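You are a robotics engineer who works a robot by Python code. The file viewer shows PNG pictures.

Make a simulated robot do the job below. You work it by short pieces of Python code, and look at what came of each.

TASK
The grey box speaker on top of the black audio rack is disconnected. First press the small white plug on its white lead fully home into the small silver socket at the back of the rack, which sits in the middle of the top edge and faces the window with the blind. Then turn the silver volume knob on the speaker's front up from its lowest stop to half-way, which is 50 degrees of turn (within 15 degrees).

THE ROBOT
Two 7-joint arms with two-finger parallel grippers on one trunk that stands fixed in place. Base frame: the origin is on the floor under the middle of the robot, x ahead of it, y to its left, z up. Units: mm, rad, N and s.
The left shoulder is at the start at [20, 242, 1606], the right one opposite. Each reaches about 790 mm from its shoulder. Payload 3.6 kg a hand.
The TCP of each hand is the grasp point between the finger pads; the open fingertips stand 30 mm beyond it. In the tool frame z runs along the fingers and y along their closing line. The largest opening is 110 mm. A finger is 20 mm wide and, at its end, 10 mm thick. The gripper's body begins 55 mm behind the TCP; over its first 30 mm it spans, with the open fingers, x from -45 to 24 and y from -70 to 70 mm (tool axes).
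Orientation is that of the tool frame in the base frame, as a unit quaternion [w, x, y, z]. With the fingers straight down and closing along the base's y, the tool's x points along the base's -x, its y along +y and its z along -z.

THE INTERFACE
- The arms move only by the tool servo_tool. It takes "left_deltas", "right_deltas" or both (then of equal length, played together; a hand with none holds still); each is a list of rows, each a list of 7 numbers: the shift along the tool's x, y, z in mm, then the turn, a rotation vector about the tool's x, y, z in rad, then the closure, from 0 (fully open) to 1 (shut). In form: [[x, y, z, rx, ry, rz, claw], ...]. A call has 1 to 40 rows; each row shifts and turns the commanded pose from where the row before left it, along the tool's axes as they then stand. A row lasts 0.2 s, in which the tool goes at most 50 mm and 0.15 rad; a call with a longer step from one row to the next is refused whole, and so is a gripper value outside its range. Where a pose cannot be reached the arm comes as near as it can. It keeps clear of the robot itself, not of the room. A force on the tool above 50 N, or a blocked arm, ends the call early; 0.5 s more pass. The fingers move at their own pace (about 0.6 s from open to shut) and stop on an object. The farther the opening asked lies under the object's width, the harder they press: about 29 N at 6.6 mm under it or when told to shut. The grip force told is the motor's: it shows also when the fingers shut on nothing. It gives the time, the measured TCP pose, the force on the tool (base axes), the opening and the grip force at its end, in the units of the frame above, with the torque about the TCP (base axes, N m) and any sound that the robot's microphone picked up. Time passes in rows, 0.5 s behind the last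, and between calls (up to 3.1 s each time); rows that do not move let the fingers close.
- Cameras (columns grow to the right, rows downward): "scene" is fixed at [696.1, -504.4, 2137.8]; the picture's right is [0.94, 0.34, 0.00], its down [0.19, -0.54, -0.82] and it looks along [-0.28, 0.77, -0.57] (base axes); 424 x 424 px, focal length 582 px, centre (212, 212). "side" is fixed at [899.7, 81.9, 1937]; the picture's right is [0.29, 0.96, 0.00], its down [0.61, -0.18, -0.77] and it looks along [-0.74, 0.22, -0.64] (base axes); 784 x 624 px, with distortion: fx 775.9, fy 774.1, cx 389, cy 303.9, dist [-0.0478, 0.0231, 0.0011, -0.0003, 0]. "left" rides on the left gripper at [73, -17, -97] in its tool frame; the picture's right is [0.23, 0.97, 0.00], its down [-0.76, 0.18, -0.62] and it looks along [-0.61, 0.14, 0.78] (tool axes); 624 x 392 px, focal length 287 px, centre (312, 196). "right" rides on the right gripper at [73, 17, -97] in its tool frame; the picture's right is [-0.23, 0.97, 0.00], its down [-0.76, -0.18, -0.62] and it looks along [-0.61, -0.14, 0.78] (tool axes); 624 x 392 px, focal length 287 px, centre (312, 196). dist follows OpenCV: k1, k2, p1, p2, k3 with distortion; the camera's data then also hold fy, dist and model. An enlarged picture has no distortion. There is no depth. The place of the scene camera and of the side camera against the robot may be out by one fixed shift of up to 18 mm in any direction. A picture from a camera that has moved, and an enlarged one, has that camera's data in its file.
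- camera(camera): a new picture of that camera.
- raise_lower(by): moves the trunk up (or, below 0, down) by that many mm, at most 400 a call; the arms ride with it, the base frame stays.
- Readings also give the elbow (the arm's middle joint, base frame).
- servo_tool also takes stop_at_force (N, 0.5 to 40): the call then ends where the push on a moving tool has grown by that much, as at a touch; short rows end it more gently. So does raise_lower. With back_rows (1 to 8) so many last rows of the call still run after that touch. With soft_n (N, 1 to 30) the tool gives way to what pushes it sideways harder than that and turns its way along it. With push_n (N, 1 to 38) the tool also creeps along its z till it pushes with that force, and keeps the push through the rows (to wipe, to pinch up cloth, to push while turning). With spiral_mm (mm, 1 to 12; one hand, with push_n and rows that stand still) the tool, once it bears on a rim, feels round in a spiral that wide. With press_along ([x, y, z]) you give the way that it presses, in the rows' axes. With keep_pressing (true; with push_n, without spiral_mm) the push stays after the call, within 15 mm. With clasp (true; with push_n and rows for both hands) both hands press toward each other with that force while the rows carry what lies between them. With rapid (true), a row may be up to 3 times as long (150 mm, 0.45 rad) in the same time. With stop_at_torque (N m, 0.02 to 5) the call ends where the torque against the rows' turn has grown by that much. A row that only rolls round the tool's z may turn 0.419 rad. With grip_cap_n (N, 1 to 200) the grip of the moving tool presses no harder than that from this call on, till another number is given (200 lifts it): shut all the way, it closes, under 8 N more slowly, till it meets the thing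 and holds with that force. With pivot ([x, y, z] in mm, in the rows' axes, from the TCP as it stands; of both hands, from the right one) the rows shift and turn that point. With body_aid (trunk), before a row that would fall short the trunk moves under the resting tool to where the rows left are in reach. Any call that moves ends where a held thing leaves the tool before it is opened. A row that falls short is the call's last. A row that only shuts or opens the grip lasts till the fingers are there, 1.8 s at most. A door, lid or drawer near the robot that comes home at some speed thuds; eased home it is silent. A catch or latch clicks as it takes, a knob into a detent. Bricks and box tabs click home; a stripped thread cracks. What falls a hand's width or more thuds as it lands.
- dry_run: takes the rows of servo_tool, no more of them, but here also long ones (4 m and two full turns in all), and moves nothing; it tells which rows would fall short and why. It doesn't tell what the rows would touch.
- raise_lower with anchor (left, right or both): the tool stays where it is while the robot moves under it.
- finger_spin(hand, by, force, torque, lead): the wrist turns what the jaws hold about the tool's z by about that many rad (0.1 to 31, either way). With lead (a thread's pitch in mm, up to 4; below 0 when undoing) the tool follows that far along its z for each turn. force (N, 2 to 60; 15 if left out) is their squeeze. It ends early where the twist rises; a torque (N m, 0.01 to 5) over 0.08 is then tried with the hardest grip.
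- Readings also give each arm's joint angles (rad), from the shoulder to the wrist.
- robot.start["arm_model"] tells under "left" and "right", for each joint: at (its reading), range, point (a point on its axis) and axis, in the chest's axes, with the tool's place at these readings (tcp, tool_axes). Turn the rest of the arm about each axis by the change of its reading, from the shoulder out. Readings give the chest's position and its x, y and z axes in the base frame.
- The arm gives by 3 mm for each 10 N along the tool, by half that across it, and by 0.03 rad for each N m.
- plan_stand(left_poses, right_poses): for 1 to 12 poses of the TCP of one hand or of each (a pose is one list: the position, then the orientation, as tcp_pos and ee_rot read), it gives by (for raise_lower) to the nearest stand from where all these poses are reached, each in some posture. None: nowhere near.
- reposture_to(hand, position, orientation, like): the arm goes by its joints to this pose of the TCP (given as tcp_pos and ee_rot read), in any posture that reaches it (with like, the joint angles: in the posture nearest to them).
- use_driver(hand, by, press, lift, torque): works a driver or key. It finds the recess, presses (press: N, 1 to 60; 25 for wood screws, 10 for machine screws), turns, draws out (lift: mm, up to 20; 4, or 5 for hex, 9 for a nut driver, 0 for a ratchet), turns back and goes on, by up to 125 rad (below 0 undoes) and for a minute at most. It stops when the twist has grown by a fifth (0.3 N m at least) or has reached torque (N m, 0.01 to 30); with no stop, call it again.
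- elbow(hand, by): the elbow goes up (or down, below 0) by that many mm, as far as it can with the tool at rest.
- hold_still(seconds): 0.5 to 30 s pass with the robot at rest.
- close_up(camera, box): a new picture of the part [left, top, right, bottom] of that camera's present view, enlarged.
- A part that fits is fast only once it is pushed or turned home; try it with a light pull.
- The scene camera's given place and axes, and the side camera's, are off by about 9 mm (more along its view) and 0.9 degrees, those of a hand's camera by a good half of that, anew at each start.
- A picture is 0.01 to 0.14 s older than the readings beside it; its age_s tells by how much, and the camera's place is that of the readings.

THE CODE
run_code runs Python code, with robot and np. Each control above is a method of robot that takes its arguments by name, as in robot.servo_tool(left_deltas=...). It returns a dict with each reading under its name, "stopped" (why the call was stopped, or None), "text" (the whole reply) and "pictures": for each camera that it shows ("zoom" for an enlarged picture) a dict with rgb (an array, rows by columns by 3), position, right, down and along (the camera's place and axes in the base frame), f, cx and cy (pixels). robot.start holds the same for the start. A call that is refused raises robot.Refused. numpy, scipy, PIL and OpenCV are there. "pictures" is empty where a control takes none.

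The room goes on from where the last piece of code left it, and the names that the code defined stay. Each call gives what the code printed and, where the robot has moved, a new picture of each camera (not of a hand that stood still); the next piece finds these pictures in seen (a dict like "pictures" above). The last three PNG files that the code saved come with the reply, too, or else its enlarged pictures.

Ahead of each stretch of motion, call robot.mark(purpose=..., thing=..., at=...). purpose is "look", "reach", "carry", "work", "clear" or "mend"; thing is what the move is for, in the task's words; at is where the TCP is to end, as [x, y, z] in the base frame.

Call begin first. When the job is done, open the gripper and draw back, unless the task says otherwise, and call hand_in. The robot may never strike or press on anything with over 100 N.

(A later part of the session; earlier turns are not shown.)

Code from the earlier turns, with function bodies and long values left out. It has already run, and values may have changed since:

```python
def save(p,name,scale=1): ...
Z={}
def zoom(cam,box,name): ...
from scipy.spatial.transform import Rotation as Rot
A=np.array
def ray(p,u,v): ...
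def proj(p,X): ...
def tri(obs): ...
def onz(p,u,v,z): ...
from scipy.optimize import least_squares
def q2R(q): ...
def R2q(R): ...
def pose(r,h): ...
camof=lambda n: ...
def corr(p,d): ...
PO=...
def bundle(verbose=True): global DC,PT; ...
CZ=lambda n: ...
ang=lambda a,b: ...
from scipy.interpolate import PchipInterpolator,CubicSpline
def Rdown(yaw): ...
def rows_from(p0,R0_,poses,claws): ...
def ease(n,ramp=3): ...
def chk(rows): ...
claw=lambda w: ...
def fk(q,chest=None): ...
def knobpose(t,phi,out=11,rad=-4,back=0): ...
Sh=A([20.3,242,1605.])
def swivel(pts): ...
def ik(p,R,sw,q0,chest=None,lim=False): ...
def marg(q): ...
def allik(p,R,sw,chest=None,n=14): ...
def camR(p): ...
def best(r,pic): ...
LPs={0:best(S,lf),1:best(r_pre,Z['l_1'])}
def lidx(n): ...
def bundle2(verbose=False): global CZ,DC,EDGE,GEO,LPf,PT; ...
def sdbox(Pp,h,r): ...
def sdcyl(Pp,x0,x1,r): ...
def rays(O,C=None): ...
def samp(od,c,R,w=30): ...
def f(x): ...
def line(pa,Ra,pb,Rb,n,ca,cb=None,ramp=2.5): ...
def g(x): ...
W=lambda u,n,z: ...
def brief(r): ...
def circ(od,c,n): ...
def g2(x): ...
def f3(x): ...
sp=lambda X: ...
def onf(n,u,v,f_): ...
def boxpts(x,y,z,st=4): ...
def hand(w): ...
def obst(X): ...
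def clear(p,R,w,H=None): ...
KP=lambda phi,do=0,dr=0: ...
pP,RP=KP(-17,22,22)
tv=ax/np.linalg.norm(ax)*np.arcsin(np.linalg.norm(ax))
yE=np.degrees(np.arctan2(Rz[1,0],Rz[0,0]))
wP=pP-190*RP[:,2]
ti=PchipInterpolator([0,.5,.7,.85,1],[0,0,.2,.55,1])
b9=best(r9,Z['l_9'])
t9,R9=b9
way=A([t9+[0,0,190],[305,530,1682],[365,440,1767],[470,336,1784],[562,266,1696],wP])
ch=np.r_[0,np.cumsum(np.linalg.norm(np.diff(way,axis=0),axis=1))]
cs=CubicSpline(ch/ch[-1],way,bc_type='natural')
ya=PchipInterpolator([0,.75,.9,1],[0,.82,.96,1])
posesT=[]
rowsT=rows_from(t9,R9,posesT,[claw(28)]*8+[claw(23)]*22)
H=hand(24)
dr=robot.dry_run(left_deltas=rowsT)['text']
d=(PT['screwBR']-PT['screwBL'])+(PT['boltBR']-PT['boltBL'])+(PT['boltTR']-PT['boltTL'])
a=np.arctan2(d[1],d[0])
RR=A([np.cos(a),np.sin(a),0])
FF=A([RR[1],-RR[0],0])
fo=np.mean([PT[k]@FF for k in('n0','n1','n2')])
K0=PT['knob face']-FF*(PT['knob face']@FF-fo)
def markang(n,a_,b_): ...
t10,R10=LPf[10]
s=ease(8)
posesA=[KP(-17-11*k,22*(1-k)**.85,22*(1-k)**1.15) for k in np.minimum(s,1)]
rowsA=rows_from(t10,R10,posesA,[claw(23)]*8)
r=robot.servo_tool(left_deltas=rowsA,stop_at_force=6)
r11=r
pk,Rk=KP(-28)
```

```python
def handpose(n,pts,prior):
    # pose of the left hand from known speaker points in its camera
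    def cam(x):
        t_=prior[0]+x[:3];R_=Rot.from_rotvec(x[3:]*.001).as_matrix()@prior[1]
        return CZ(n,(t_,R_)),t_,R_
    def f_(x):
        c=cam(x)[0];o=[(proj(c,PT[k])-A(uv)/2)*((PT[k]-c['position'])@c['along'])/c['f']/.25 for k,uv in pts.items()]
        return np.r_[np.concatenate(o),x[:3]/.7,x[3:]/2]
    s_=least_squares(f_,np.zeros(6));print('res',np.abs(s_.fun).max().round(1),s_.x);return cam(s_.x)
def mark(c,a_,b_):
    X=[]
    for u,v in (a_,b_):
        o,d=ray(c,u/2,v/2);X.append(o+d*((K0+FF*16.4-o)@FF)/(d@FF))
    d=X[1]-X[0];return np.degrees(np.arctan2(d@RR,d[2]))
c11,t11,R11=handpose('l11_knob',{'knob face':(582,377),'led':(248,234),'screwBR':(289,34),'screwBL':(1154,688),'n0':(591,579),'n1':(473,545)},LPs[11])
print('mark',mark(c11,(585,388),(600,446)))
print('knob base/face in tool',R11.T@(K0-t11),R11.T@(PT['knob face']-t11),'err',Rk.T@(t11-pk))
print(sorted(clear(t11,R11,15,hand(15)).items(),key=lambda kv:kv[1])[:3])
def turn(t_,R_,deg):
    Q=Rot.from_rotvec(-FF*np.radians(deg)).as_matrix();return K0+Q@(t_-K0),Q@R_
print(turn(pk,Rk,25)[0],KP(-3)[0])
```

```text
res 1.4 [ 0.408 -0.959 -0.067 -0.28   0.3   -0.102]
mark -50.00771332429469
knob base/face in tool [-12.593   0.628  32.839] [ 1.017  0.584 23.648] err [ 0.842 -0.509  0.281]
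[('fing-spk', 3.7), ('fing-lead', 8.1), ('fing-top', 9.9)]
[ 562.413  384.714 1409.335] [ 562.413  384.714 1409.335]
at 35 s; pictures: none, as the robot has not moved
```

```python
tg=t11+R11@A([0,.6,0])
s=ease(8);posesS=[turn(tg,R11,25.5*k) for k in s];rowsS=rows_from(tg,R11,posesS,[1]*8);chk(rowsS)
robot.mark(purpose='work',thing='silver volume knob',at=[float(v) for v in posesS[-1][0].round()])
r=robot.servo_tool(left_deltas=[[0,.6,0,0,0,0,1],[0,0,0,0,0,0,1]],grip_cap_n=16);brief(r)
if 11<r['left_width']<19 and np.linalg.norm(r['left_force'])<6:
    r=robot.servo_tool(left_deltas=rowsS,stop_at_force=8);brief(r)
r12=r
Z['l_12']=robot.camera(camera='left')['pictures']['left'];b12=best(r12,Z['l_12']);pk,Rk=posesS[-1];print(Rk.T@(b12[0]-pk),Rot.from_matrix(Rk.T@b12[1]).as_rotvec())
zoom('left',[205,90,425,240],'l12_knob');save(Z['l12_knob'],'l12_knob.png',2)
zoom('side',[520,350,690,510],'s12_knob')
```

```text
8 rows, max step 1.7 0.082
{'stopped': None, 'clock': 36.5, 'left_tcp_pos': [555.0, 380.9, 1406.8], 'left_ee_rot': [-0.341, 0.848, -0.381, -0.139], 'left_force': [1.6, -1.0, 1.7], 'left_ft_torque': [-0.06, 0.01, 0.03], 'left_width': 15.6, 'left_finger_force': 14.7, 'left_joint angles': [1.819, -0.414, 2.304, 1.161, -0.061, 1.0, -1.152], 'left_elbow': [310.2, 135.6, 1658.8], "left joints allow a turn about the tool's z of": [1.92, -4.014]}
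[]
{'stopped': "stopped in row 7 (left hand): the force on the tool changed by as much as was asked; the commanded pose now lies on the row's line, as far along as the tool got", 'clock': 38.4, 'left_tcp_pos': [560.2, 384.0, 1409.6], 'left_ee_rot': [-0.217, 0.85, -0.432, -0.211], 'left_force': [1.8, -0.8, -1.6], 'left_ft_torque': [-0.1, -0.04, -0.07], 'left_width': 14.9, 'left_finger_force': 13.8, 'left_joint angles': [1.763, -0.232, 2.313, 0.822, -0.148, 1.464, -1.541], 'left_elbow': [327.0, 193.2, 1645.8], "left joints allow a turn about the tool's z of": [1.571, -5.061]}
["stopped in row 7 (left hand): the force on the tool changed by as much as was asked; the commanded pose now lies on the row's line, as far along as the tool got"]
[-1.291  2.376 -0.422] [ 0.119  0.004 -0.077]
l12_knob (392, 624, 3) {'f': 750.9, 'cx': 304.2, 'cy': 277.0}
s12_knob (630, 784, 3) {'f': 3014.9, 'cx': -453.4, 'cy': -179.6}
at 38 s; pictures: scene, left, side, l12_knob.png, s12_knob.png
```

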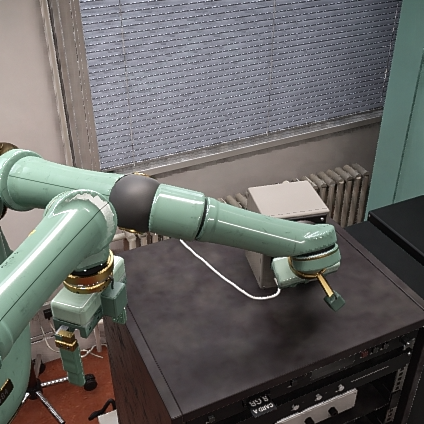

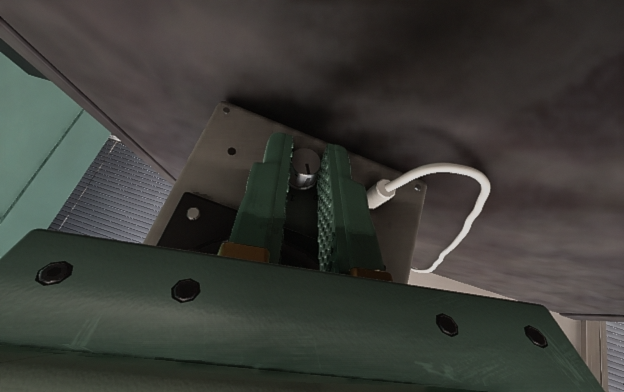

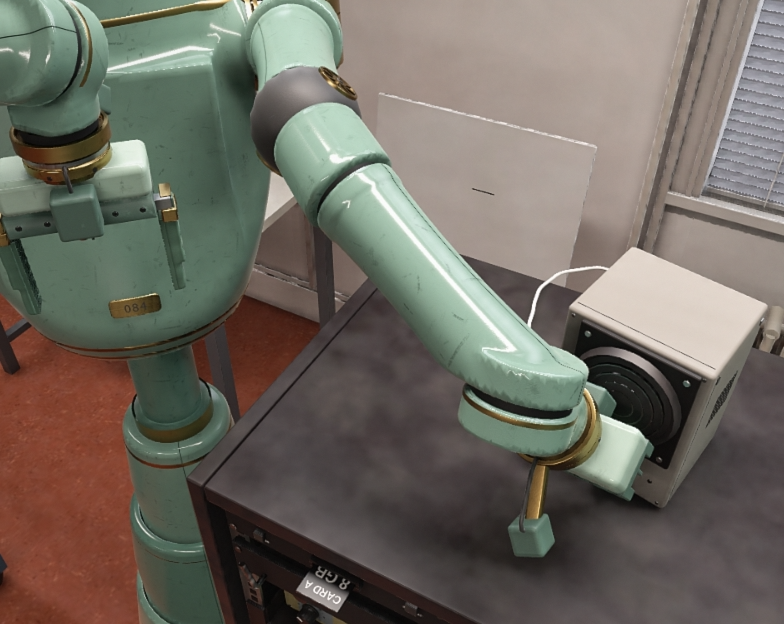

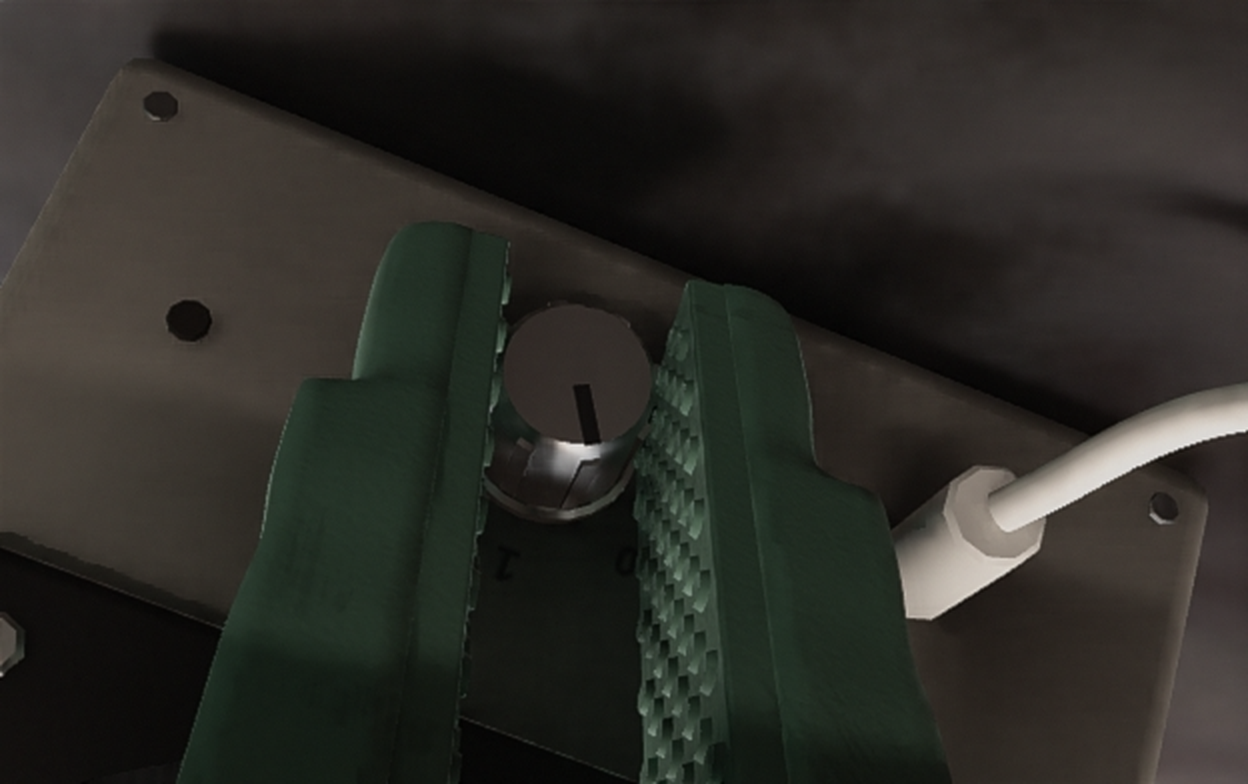

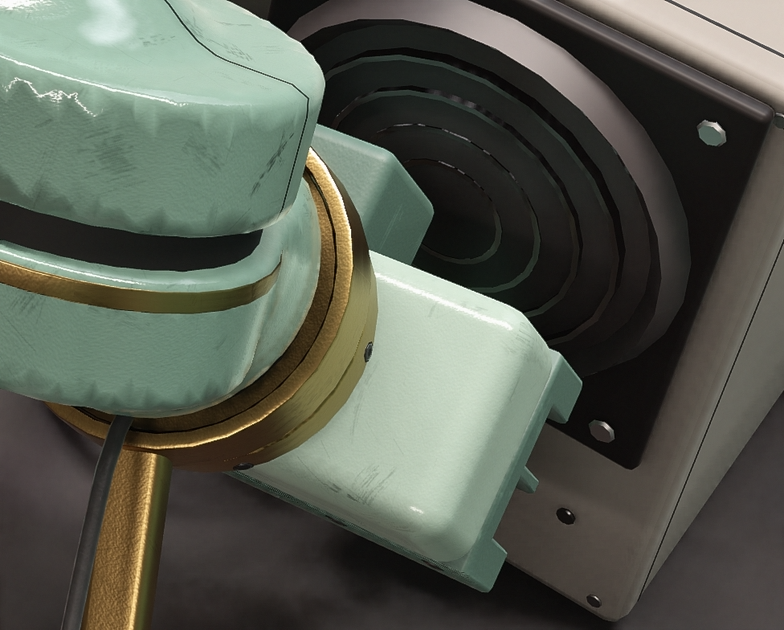

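```python
def handpose(n,pts,prior,sp_=1.5,sr=8):
    def cam(x):
        t_=prior[0]+x[:3];R_=Rot.from_rotvec(x[3:]*.001).as_matrix()@prior[1]
        return CZ(n,(t_,R_)),t_,R_
    def f_(x):
        c=cam(x)[0];o=[(proj(c,PT[k])-A(uv)/2)*((PT[k]-c['position'])@c['along'])/c['f']/.25 for k,uv in pts.items()]
        return np.r_[np.concatenate(o),x[:3]/A([sp_,sp_,.8]),x[3:]/A([2,2,sr])]
    s_=least_squares(f_,np.zeros(6));print('res',np.abs(s_.fun).max().round(1),s_.x);return cam(s_.x)
c12,t12,R12=handpose('l12_knob',{'knob face':(578,373),'led':(188,320),'screwBR':(160,105),'screwBL':(1163,507),'n1':(505,563),'lead exit':(995,512)},b12)
phi=lambda R_:np.degrees(np.arctan2(-R_[:,2]@RR,-R_[2,2]))
print('mark',mark(c12,(581,385),(591,443)),'hand',phi(R11),phi(R12))
print('knob base/face in tool',R12.T@(K0-t12),R12.T@(PT['knob face']-t12),'force',R12.T@A(r12['left_force']))
print(sorted(clear(t12,R12,15,hand(15)).items(),key=lambda kv:kv[1])[:3]);print(r12['chest position'],r11['chest position'])
```

```text
res 1.1 [ 0.096 -0.982 -0.908  0.286 -0.162  3.381]
mark -28.07491303943352 hand -28.223369879527176 -10.859209582357066
knob base/face in tool [-12.531   0.052  33.136] [ 1.115  0.024 23.998] force [ 2.359 -0.755  0.553]
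[('fing-spk', 3.8), ('box-spk', 10.0), ('fing-top', 14.1)]
[1.1, 1.6, 1606.7] [1.2, 0.6, 1606.6]
at 38 s; pictures: none, as the robot has not moved
```

```python
posesS=[turn(t12,R12,5*k) for k in ease(4,2)]
r=robot.servo_tool(left_deltas=rows_from(t12,R12,posesS,[1]*4),stop_at_force=10);brief(r)
if not r['stopped']:
    tb,Rb=posesS[-1]
    posesB=[(tb,Rb)]+[turn(tb,Rb,-22*k) for k in ease(8)]
    robot.mark(purpose='reach',thing='silver volume knob (second stroke)',at=[float(v) for v in posesB[-1][0].round()])
    r=robot.servo_tool(left_deltas=rows_from(tb,Rb,posesB,[claw(23)]*9));brief(r)
r13=r
Z['l_13']=robot.camera(camera='left')['pictures']['left'];b13=best(r13,Z['l_13']);print(phi(b13[1]))
zoom('left',[205,90,425,240],'l13_knob');save(Z['l13_knob'],'l13_knob.png',2)
zoom('side',[520,350,690,510],'s13_knob')
```

```text
{'stopped': None, 'clock': 39.5, 'left_tcp_pos': [561.1, 384.5, 1411.7], 'left_ee_rot': [-0.182, 0.846, -0.444, -0.231], 'left_force': [1.2, -1.4, -1.8], 'left_ft_torque': [-0.09, -0.07, 0.05], 'left_width': 14.9, 'left_finger_force': 14.3, 'left_joint angles': [1.695, -0.178, 2.225, 0.665, -0.124, 1.649, -1.682], 'left_elbow': [328.5, 209.5, 1629.8], "left joints allow a turn about the tool's z of": [1.396, -5.061]}
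[]
{'stopped': None, 'clock': 41.9, 'left_tcp_pos': [552.6, 380.4, 1409.2], 'left_ee_rot': [-0.337, 0.849, -0.382, -0.138], 'left_force': [0.1, 0.4, -0.2], 'left_ft_torque': [-0.04, 0.04, 0.02], 'left_width': 22.9, 'left_finger_force': 0.2, 'left_joint angles': [1.84, -0.412, 2.33, 1.178, -0.079, 0.99, -1.145], 'left_elbow': [309.2, 134.6, 1665.1], "left joints allow a turn about the tool's z of": [1.92, -4.014]}
[]
-27.990716184968804
l13_knob (392, 624, 3) {'f': 750.9, 'cx': 304.2, 'cy': 277.0}
s13_knob (630, 784, 3) {'f': 3014.9, 'cx': -453.4, 'cy': -179.6}
at 42 s; pictures: scene, left, side, l13_knob.png, s13_knob.png
```

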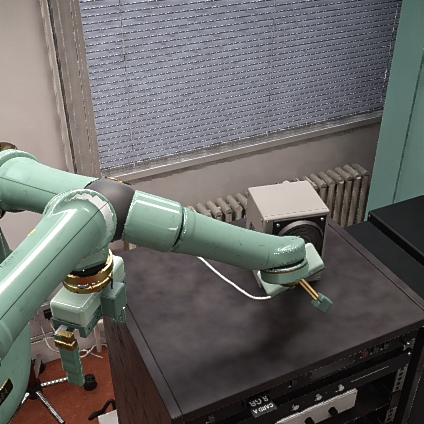

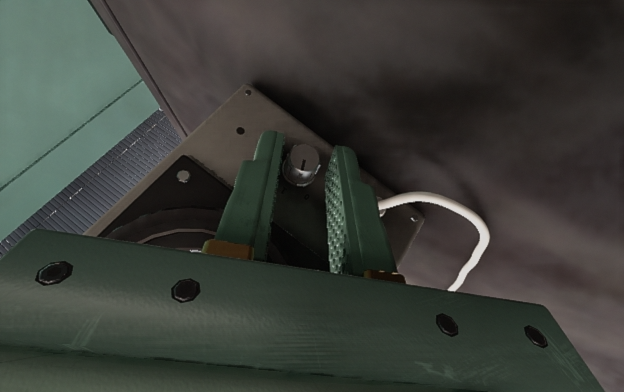

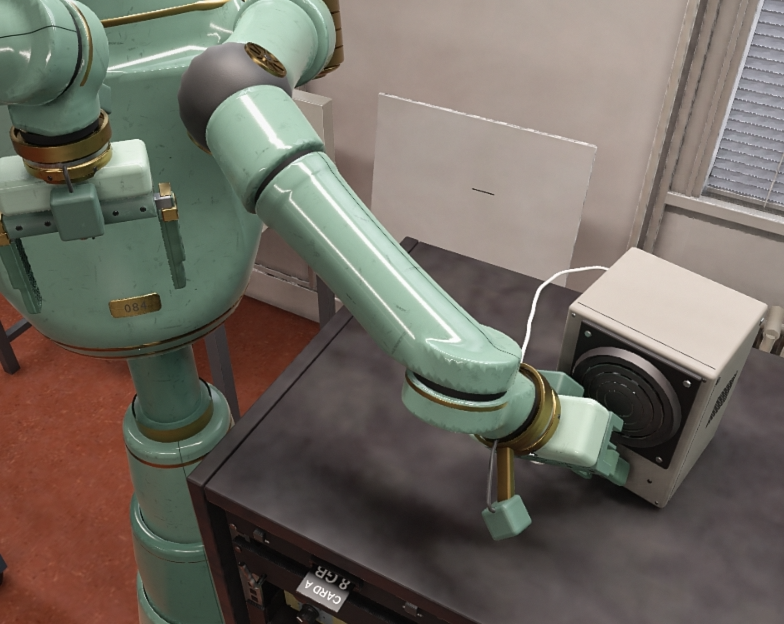

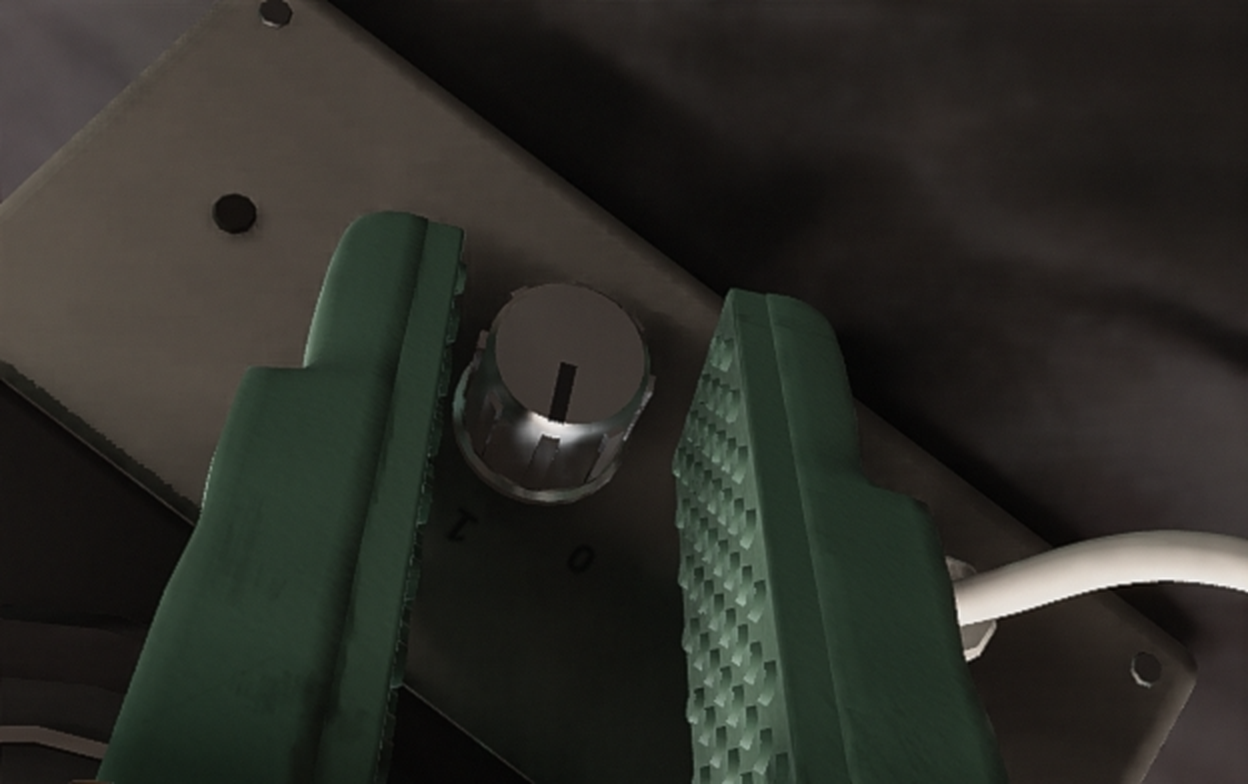

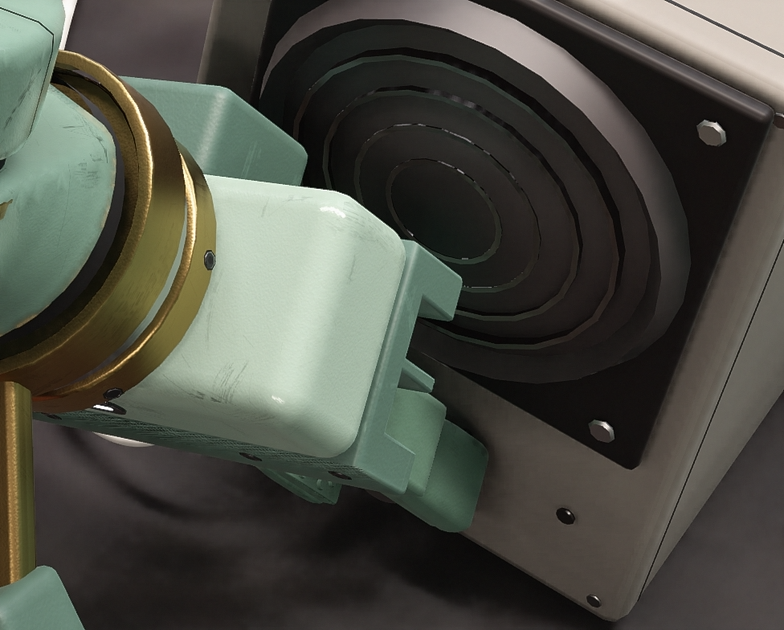

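```python
c13,t13,R13=handpose('l13_knob',{'knob face':(571,353),'led':(234,213),'screwBR':(276,12),'screwBL':(1146,667),'n0':(580,559),'n1':(462,525)},b13)
m13=mark(c13,(569,364),(556,420));print('mark',m13,'hand',phi(R13))
print('knob base/face in tool',R13.T@(K0-t13),R13.T@(PT['knob face']-t13))
pk,Rk=KP(phi(R13));print(R13.T@(pk-t13),Rot.from_matrix(R13.T@Rk).as_rotvec())
```

```text
res 1.3 [ 0.577 -0.56  -1.077 -0.003  0.174  3.234]
mark -24.01647063461439 hand -27.874386165009817
knob base/face in tool [-10.986  -0.878  33.74 ] [ 2.655 -0.874 24.595]
[ 0.879 -0.875  0.659] [ 0.    -0.003  0.   ]
at 42 s; pictures: none, as the robot has not moved
```

```python
dl=A([1.2,-.9,.8]);tg=t13+R13@dl
posesS=[turn(tg,R13,23*k) for k in ease(13)];rowsS=rows_from(tg,R13,posesS,[1]*13);chk(rowsS)
robot.mark(purpose='work',thing='silver volume knob',at=[float(v) for v in posesS[-1][0].round()])
r=robot.servo_tool(left_deltas=[[*map(float,dl),0,0,0,claw(23)],[0,0,0,0,0,0,1]]);brief(r)
if 11<r['left_width']<19 and np.linalg.norm(r['left_force'])<6:
    r=robot.servo_tool(left_deltas=rowsS,stop_at_force=12);brief(r)
r14=r
Z['l_14']=robot.camera(camera='left')['pictures']['left'];b14=best(r14,Z['l_14']);print(phi(b14[1]))
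zoom('left',[205,90,425,240],'l14_knob');save(Z['l14_knob'],'l14_knob.png',2)
zoom('side',[520,350,690,510],'s14_knob')
```

```text
13 rows, max step 0.8 0.039
{'stopped': None, 'clock': 42.8, 'left_tcp_pos': [555.1, 380.4, 1406.5], 'left_ee_rot': [-0.337, 0.85, -0.382, -0.138], 'left_force': [-0.6, 0.3, -1.3], 'left_ft_torque': [0.0, -0.01, -0.01], 'left_width': 15.9, 'left_finger_force': 14.7, 'left_joint angles': [1.833, -0.407, 2.328, 1.166, -0.08, 0.997, -1.145], 'left_elbow': [313.2, 137.5, 1663.2], "left joints allow a turn about the tool's z of": [1.92, -4.014]}
[]
{'stopped': None, 'clock': 45.8, 'left_tcp_pos': [561.3, 384.0, 1408.5], 'left_ee_rot': [-0.174, 0.845, -0.447, -0.238], 'left_force': [-2.4, -1.3, -2.6], 'left_ft_torque': [-0.09, 0.04, -0.03], 'left_width': 15.9, 'left_finger_force': 15.1, 'left_joint angles': [1.672, -0.154, 2.201, 0.593, -0.136, 1.726, -1.723], 'left_elbow': [332.3, 217.2, 1618.7], "left joints allow a turn about the tool's z of": [1.396, -5.061]}
['heard: click']
-4.834403150630072
l14_knob (392, 624, 3) {'f': 750.9, 'cx': 304.2, 'cy': 277.0}
s14_knob (630, 784, 3) {'f': 3014.9, 'cx': -453.4, 'cy': -179.6}
at 46 s; pictures: scene, left, side, l14_knob.png, s14_knob.png
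```

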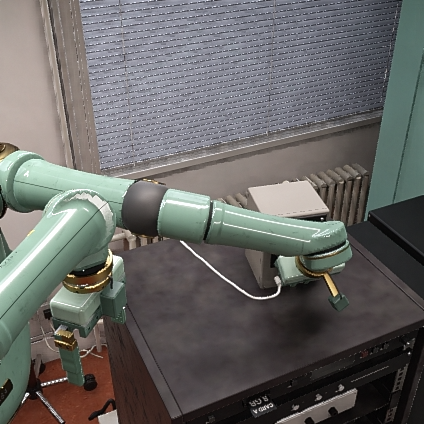

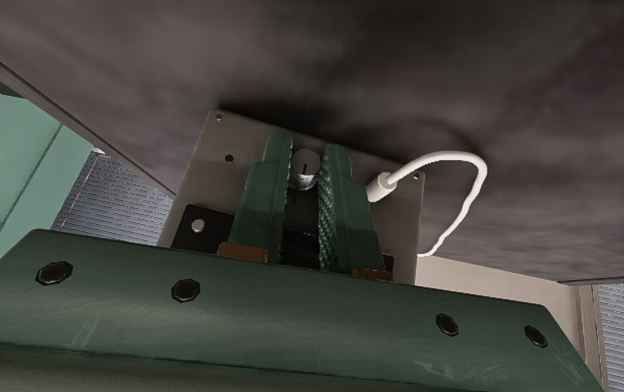

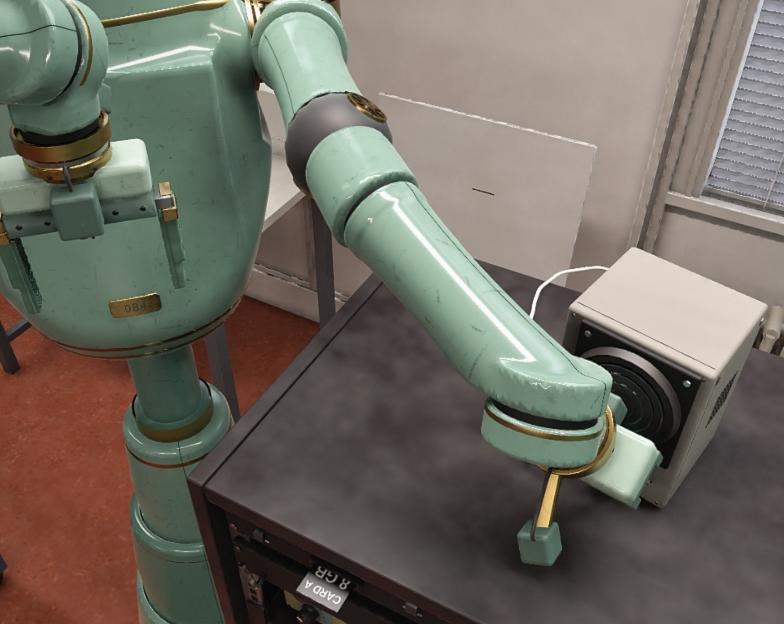

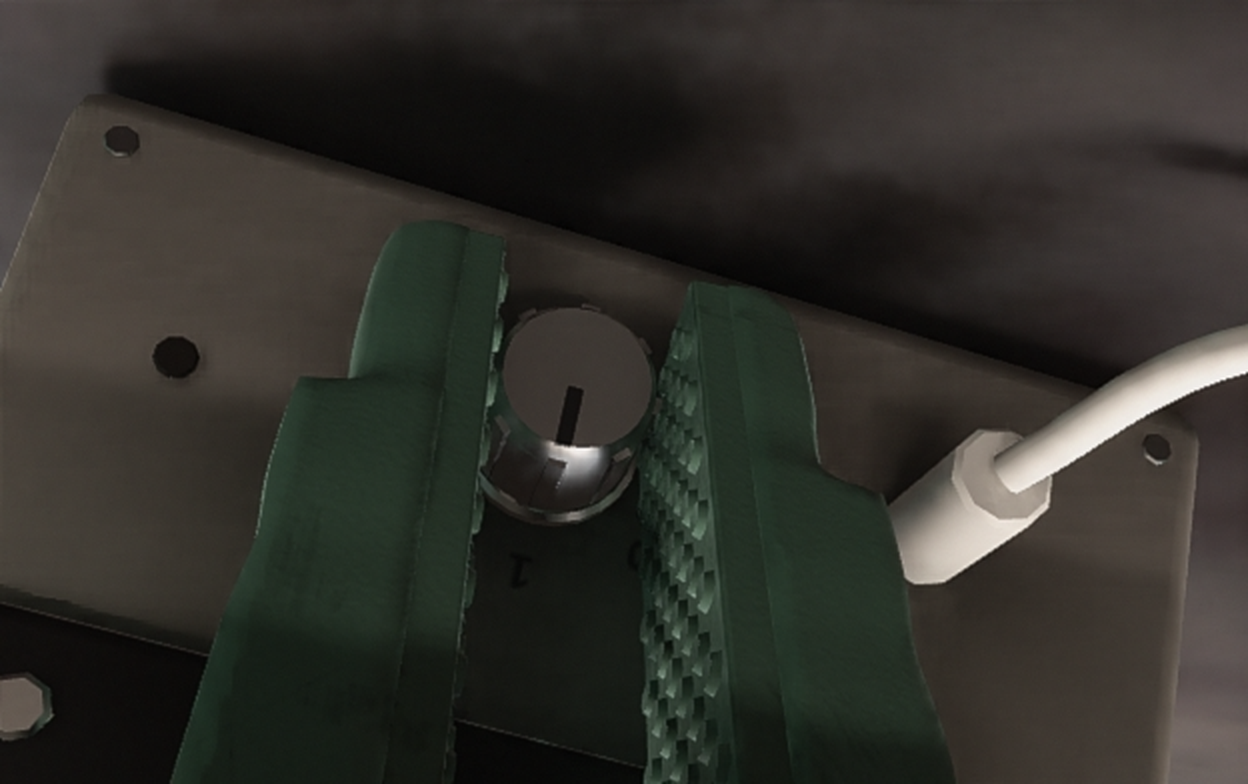

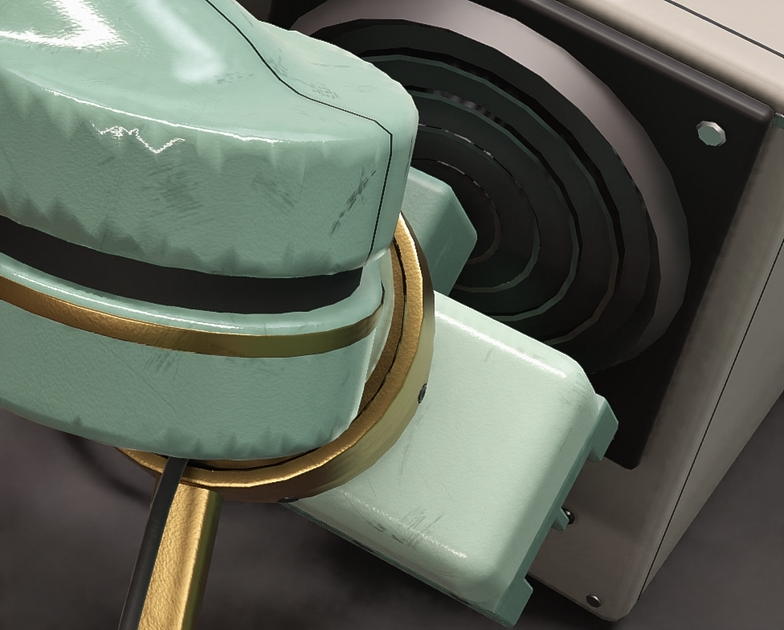

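```python
c14,t14,R14=handpose('l14_knob',{'knob face':(578,377),'led':(176,357),'screwBR':(121,140),'screwBL':(1157,447),'n1':(520,571),'lead exit':(1004,474)},b14)
m14=mark(c14,(575,388),(564,445));print('mark',m14,'turned',m14+50)
keys=[(t14,R14),KP(-11,10,11),KP(-16,23,24),posesT[25],posesT[22]]
wE=A([565,258,1705.]);RE=Rot.from_rotvec(tv*.2).as_matrix()@Rdown(yE);keys=keys[:3]
Rm=Rot.from_rotvec(tv*.62).as_matrix()@Rdown(yE);keys+=[(A([579,250,1640.])+190*Rm[:,2],Rm),(wE+190*RE[:,2],RE)]
kk=[0,.2,.38,.7,1];cp=PchipInterpolator(kk,[k[0] for k in keys]);cr=PchipInterpolator(kk,[Rot.from_matrix(k[1]@R14.T).as_rotvec() for k in keys])
posesC=[(t14,R14)]+[(cp(k),Rot.from_rotvec(cr(k)).as_matrix()@R14) for k in ease(15)]
rowsC=rows_from(t14,R14,posesC,[claw(30)]*8+[claw(w) for w in np.linspace(33,60,8)]);chk(rowsC)
cl=[min(clear(p,R_,0,hand(110*(1-rw[6]))).values()) for (p,R_),rw in zip(posesC,rowsC)];print(cl,[int(np.linalg.norm(p-190*R_[:,2]-Sh)) for p,R_ in posesC])
dr=robot.dry_run(left_deltas=rowsC)['text'];print(dr)
if abs(m14)<6 and dr.startswith('every') and min(cl)>2:
    robot.mark(purpose='clear',thing='silver volume knob',at=[float(v) for v in posesC[-1][0].round()])
    r=robot.servo_tool(left_deltas=rowsC);brief(r)
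    zoom('scene',[260,240,330,310],'c15_knob');save(Z['c15_knob'],'c15_knob.png',2)
    zoom('side',[550,410,670,510],'s15_knob')
    zoom('scene',[175,190,225,240],'c15_plug');save(Z['c15_plug'],'c15_plug.png',2)
```

```text
res 0.6 [ 0.476  0.057  0.094  0.769 -0.331  4.905]
mark -2.6437015603562566 turned 47.356298439643744
16 rows, max step 17.4 0.079
[3.4, 4.1, 6.1, 8.2, 8.3, 10.7, 11.7, 15.1, 24.0, 36.7, 47.5, 56.9, 66.6, 75.7, 81.6, 84.0] [592, 590, 587, 581, 576, 571, 567, 564, 562, 561, 559, 558, 556, 555, 554, 554]
every row is in reach
{'stopped': None, 'clock': 49.7, 'left_tcp_pos': [561.2, 283.8, 1518.9], 'left_ee_rot': [-0.056, 0.897, -0.437, -0.035], 'left_force': [-0.1, 0.5, 0.3], 'left_ft_torque': [-0.02, 0.01, 0.01], 'left_width': 60.2, 'left_finger_force': 0.0, 'left_joint angles': [2.107, -0.318, 2.384, 1.026, 0.199, 1.6, -1.77], 'left_elbow': [291.9, 164.4, 1743.1], "left joints allow a turn about the tool's z of": [1.222, -4.887]}
[]
c15_knob (424, 424, 3) {'f': 3528.1, 'cx': -290.7, 'cy': -169.6}
s15_knob (630, 784, 3) {'f': 4808.0, 'cx': -986.7, 'cy': -660.5}
c15_plug (424, 424, 3) {'f': 4939.3, 'cx': 313.8, 'cy': 186.6}
at 50 s; pictures: scene, left, side, c15_knob.png, s15_knob.png, c15_plug.png
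```

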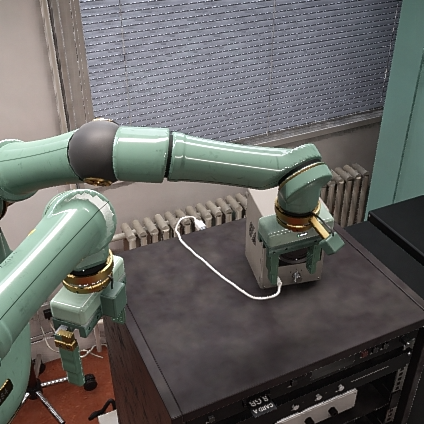

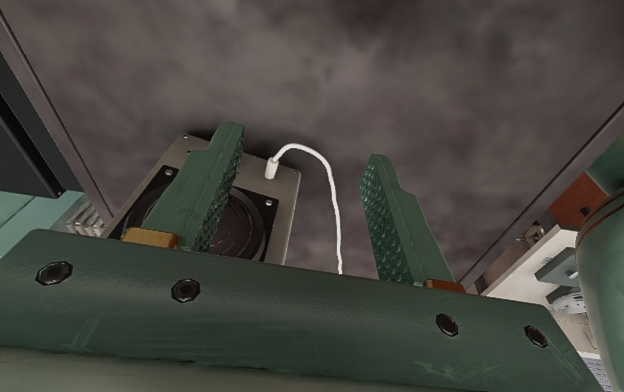

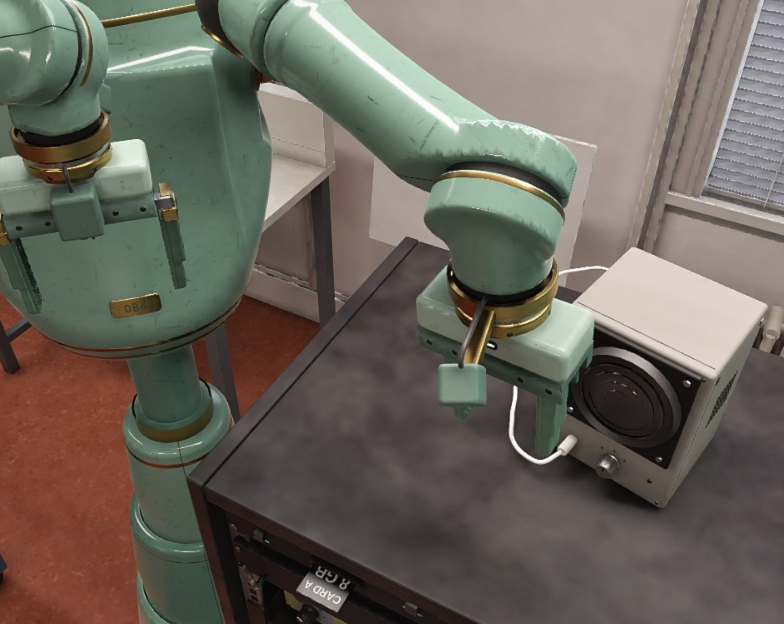

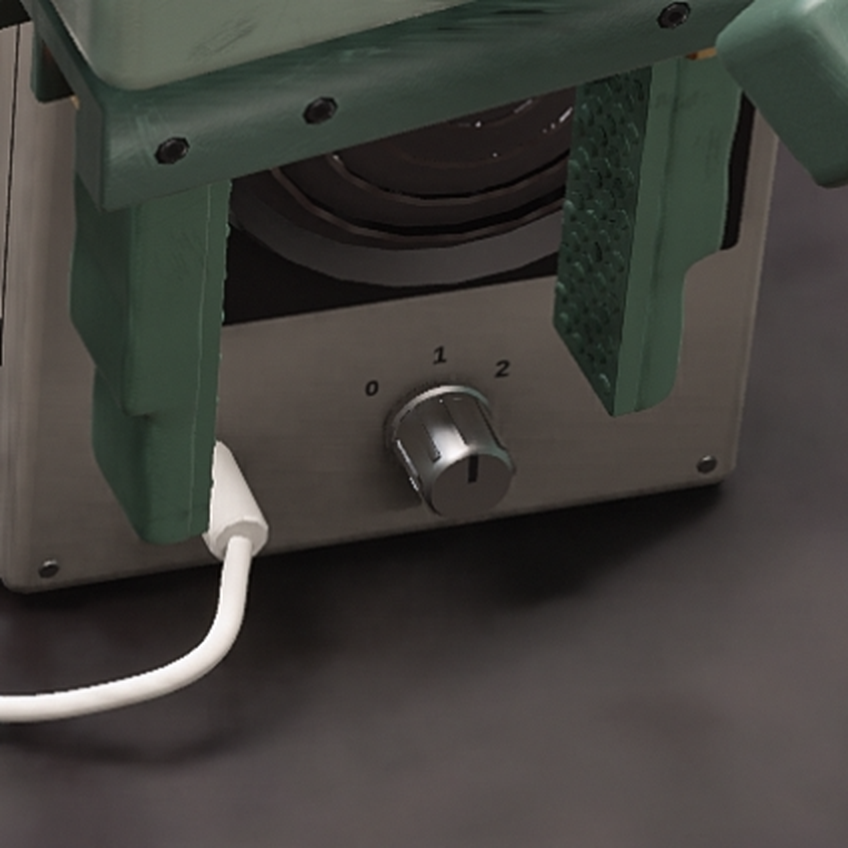

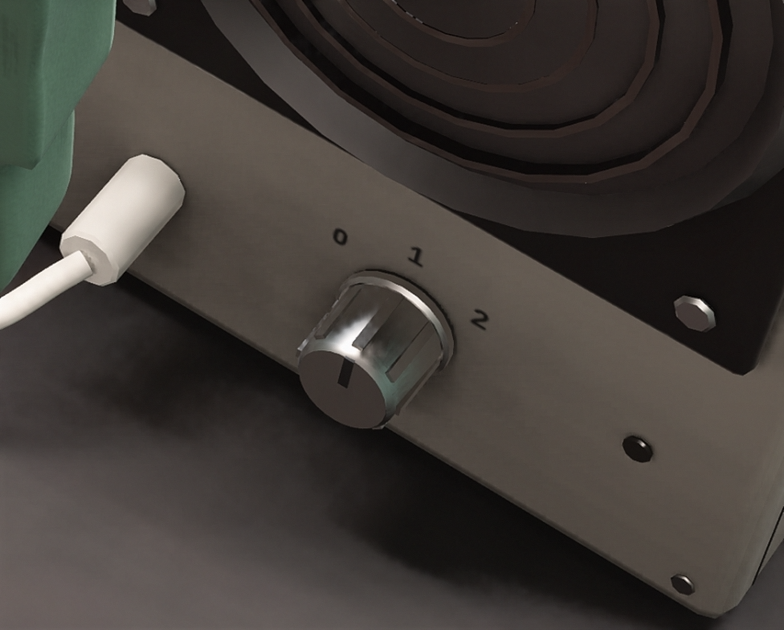

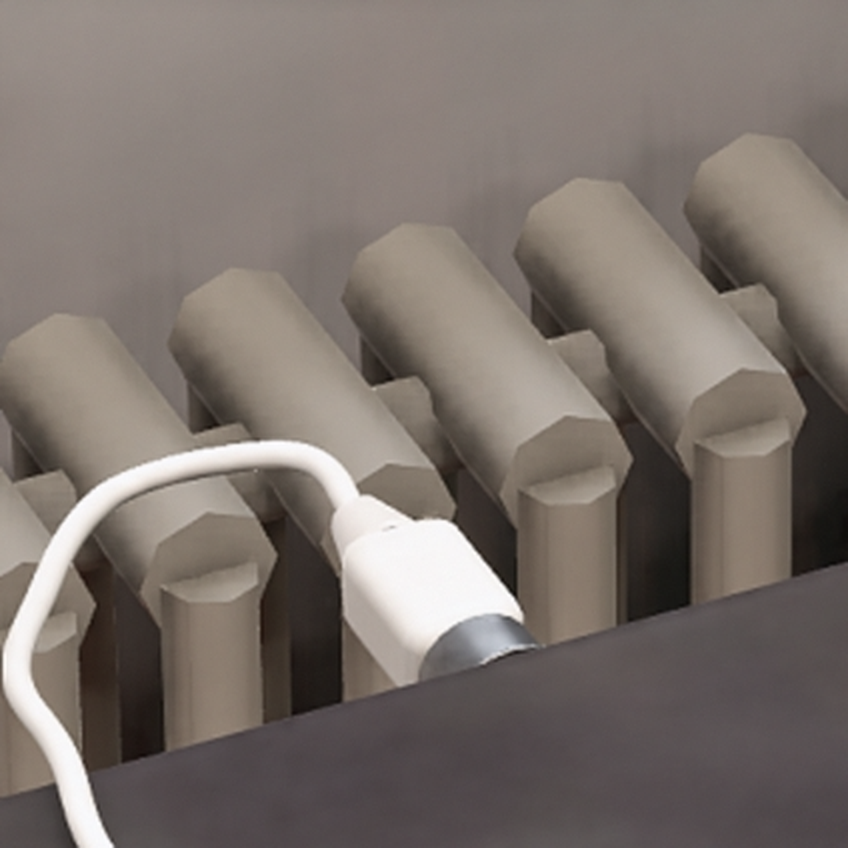

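```python
print(50+markang('s15_knob',(342,386),(350,360)),50+markang('c15_knob',(472/2,482/2),(474/2,456/2)))
print('speaker shift',tri([(CZ('s15_knob'),638,448),(CZ('c15_knob'),325,188.5)])[0]-PT['led'],tri([(CZ('s15_knob'),683,583),(CZ('c15_knob'),353,232)])[0]-PT['screwBR'])
```

```text
50.32401126313352 48.71773035299868
speaker shift [-0.538 -0.582 -0.277] [-0.371 -0.823 -0.053]
at 50 s; pictures: none, as the robot has not moved
```

Request:
hand_in()

```text
Handed in.
```

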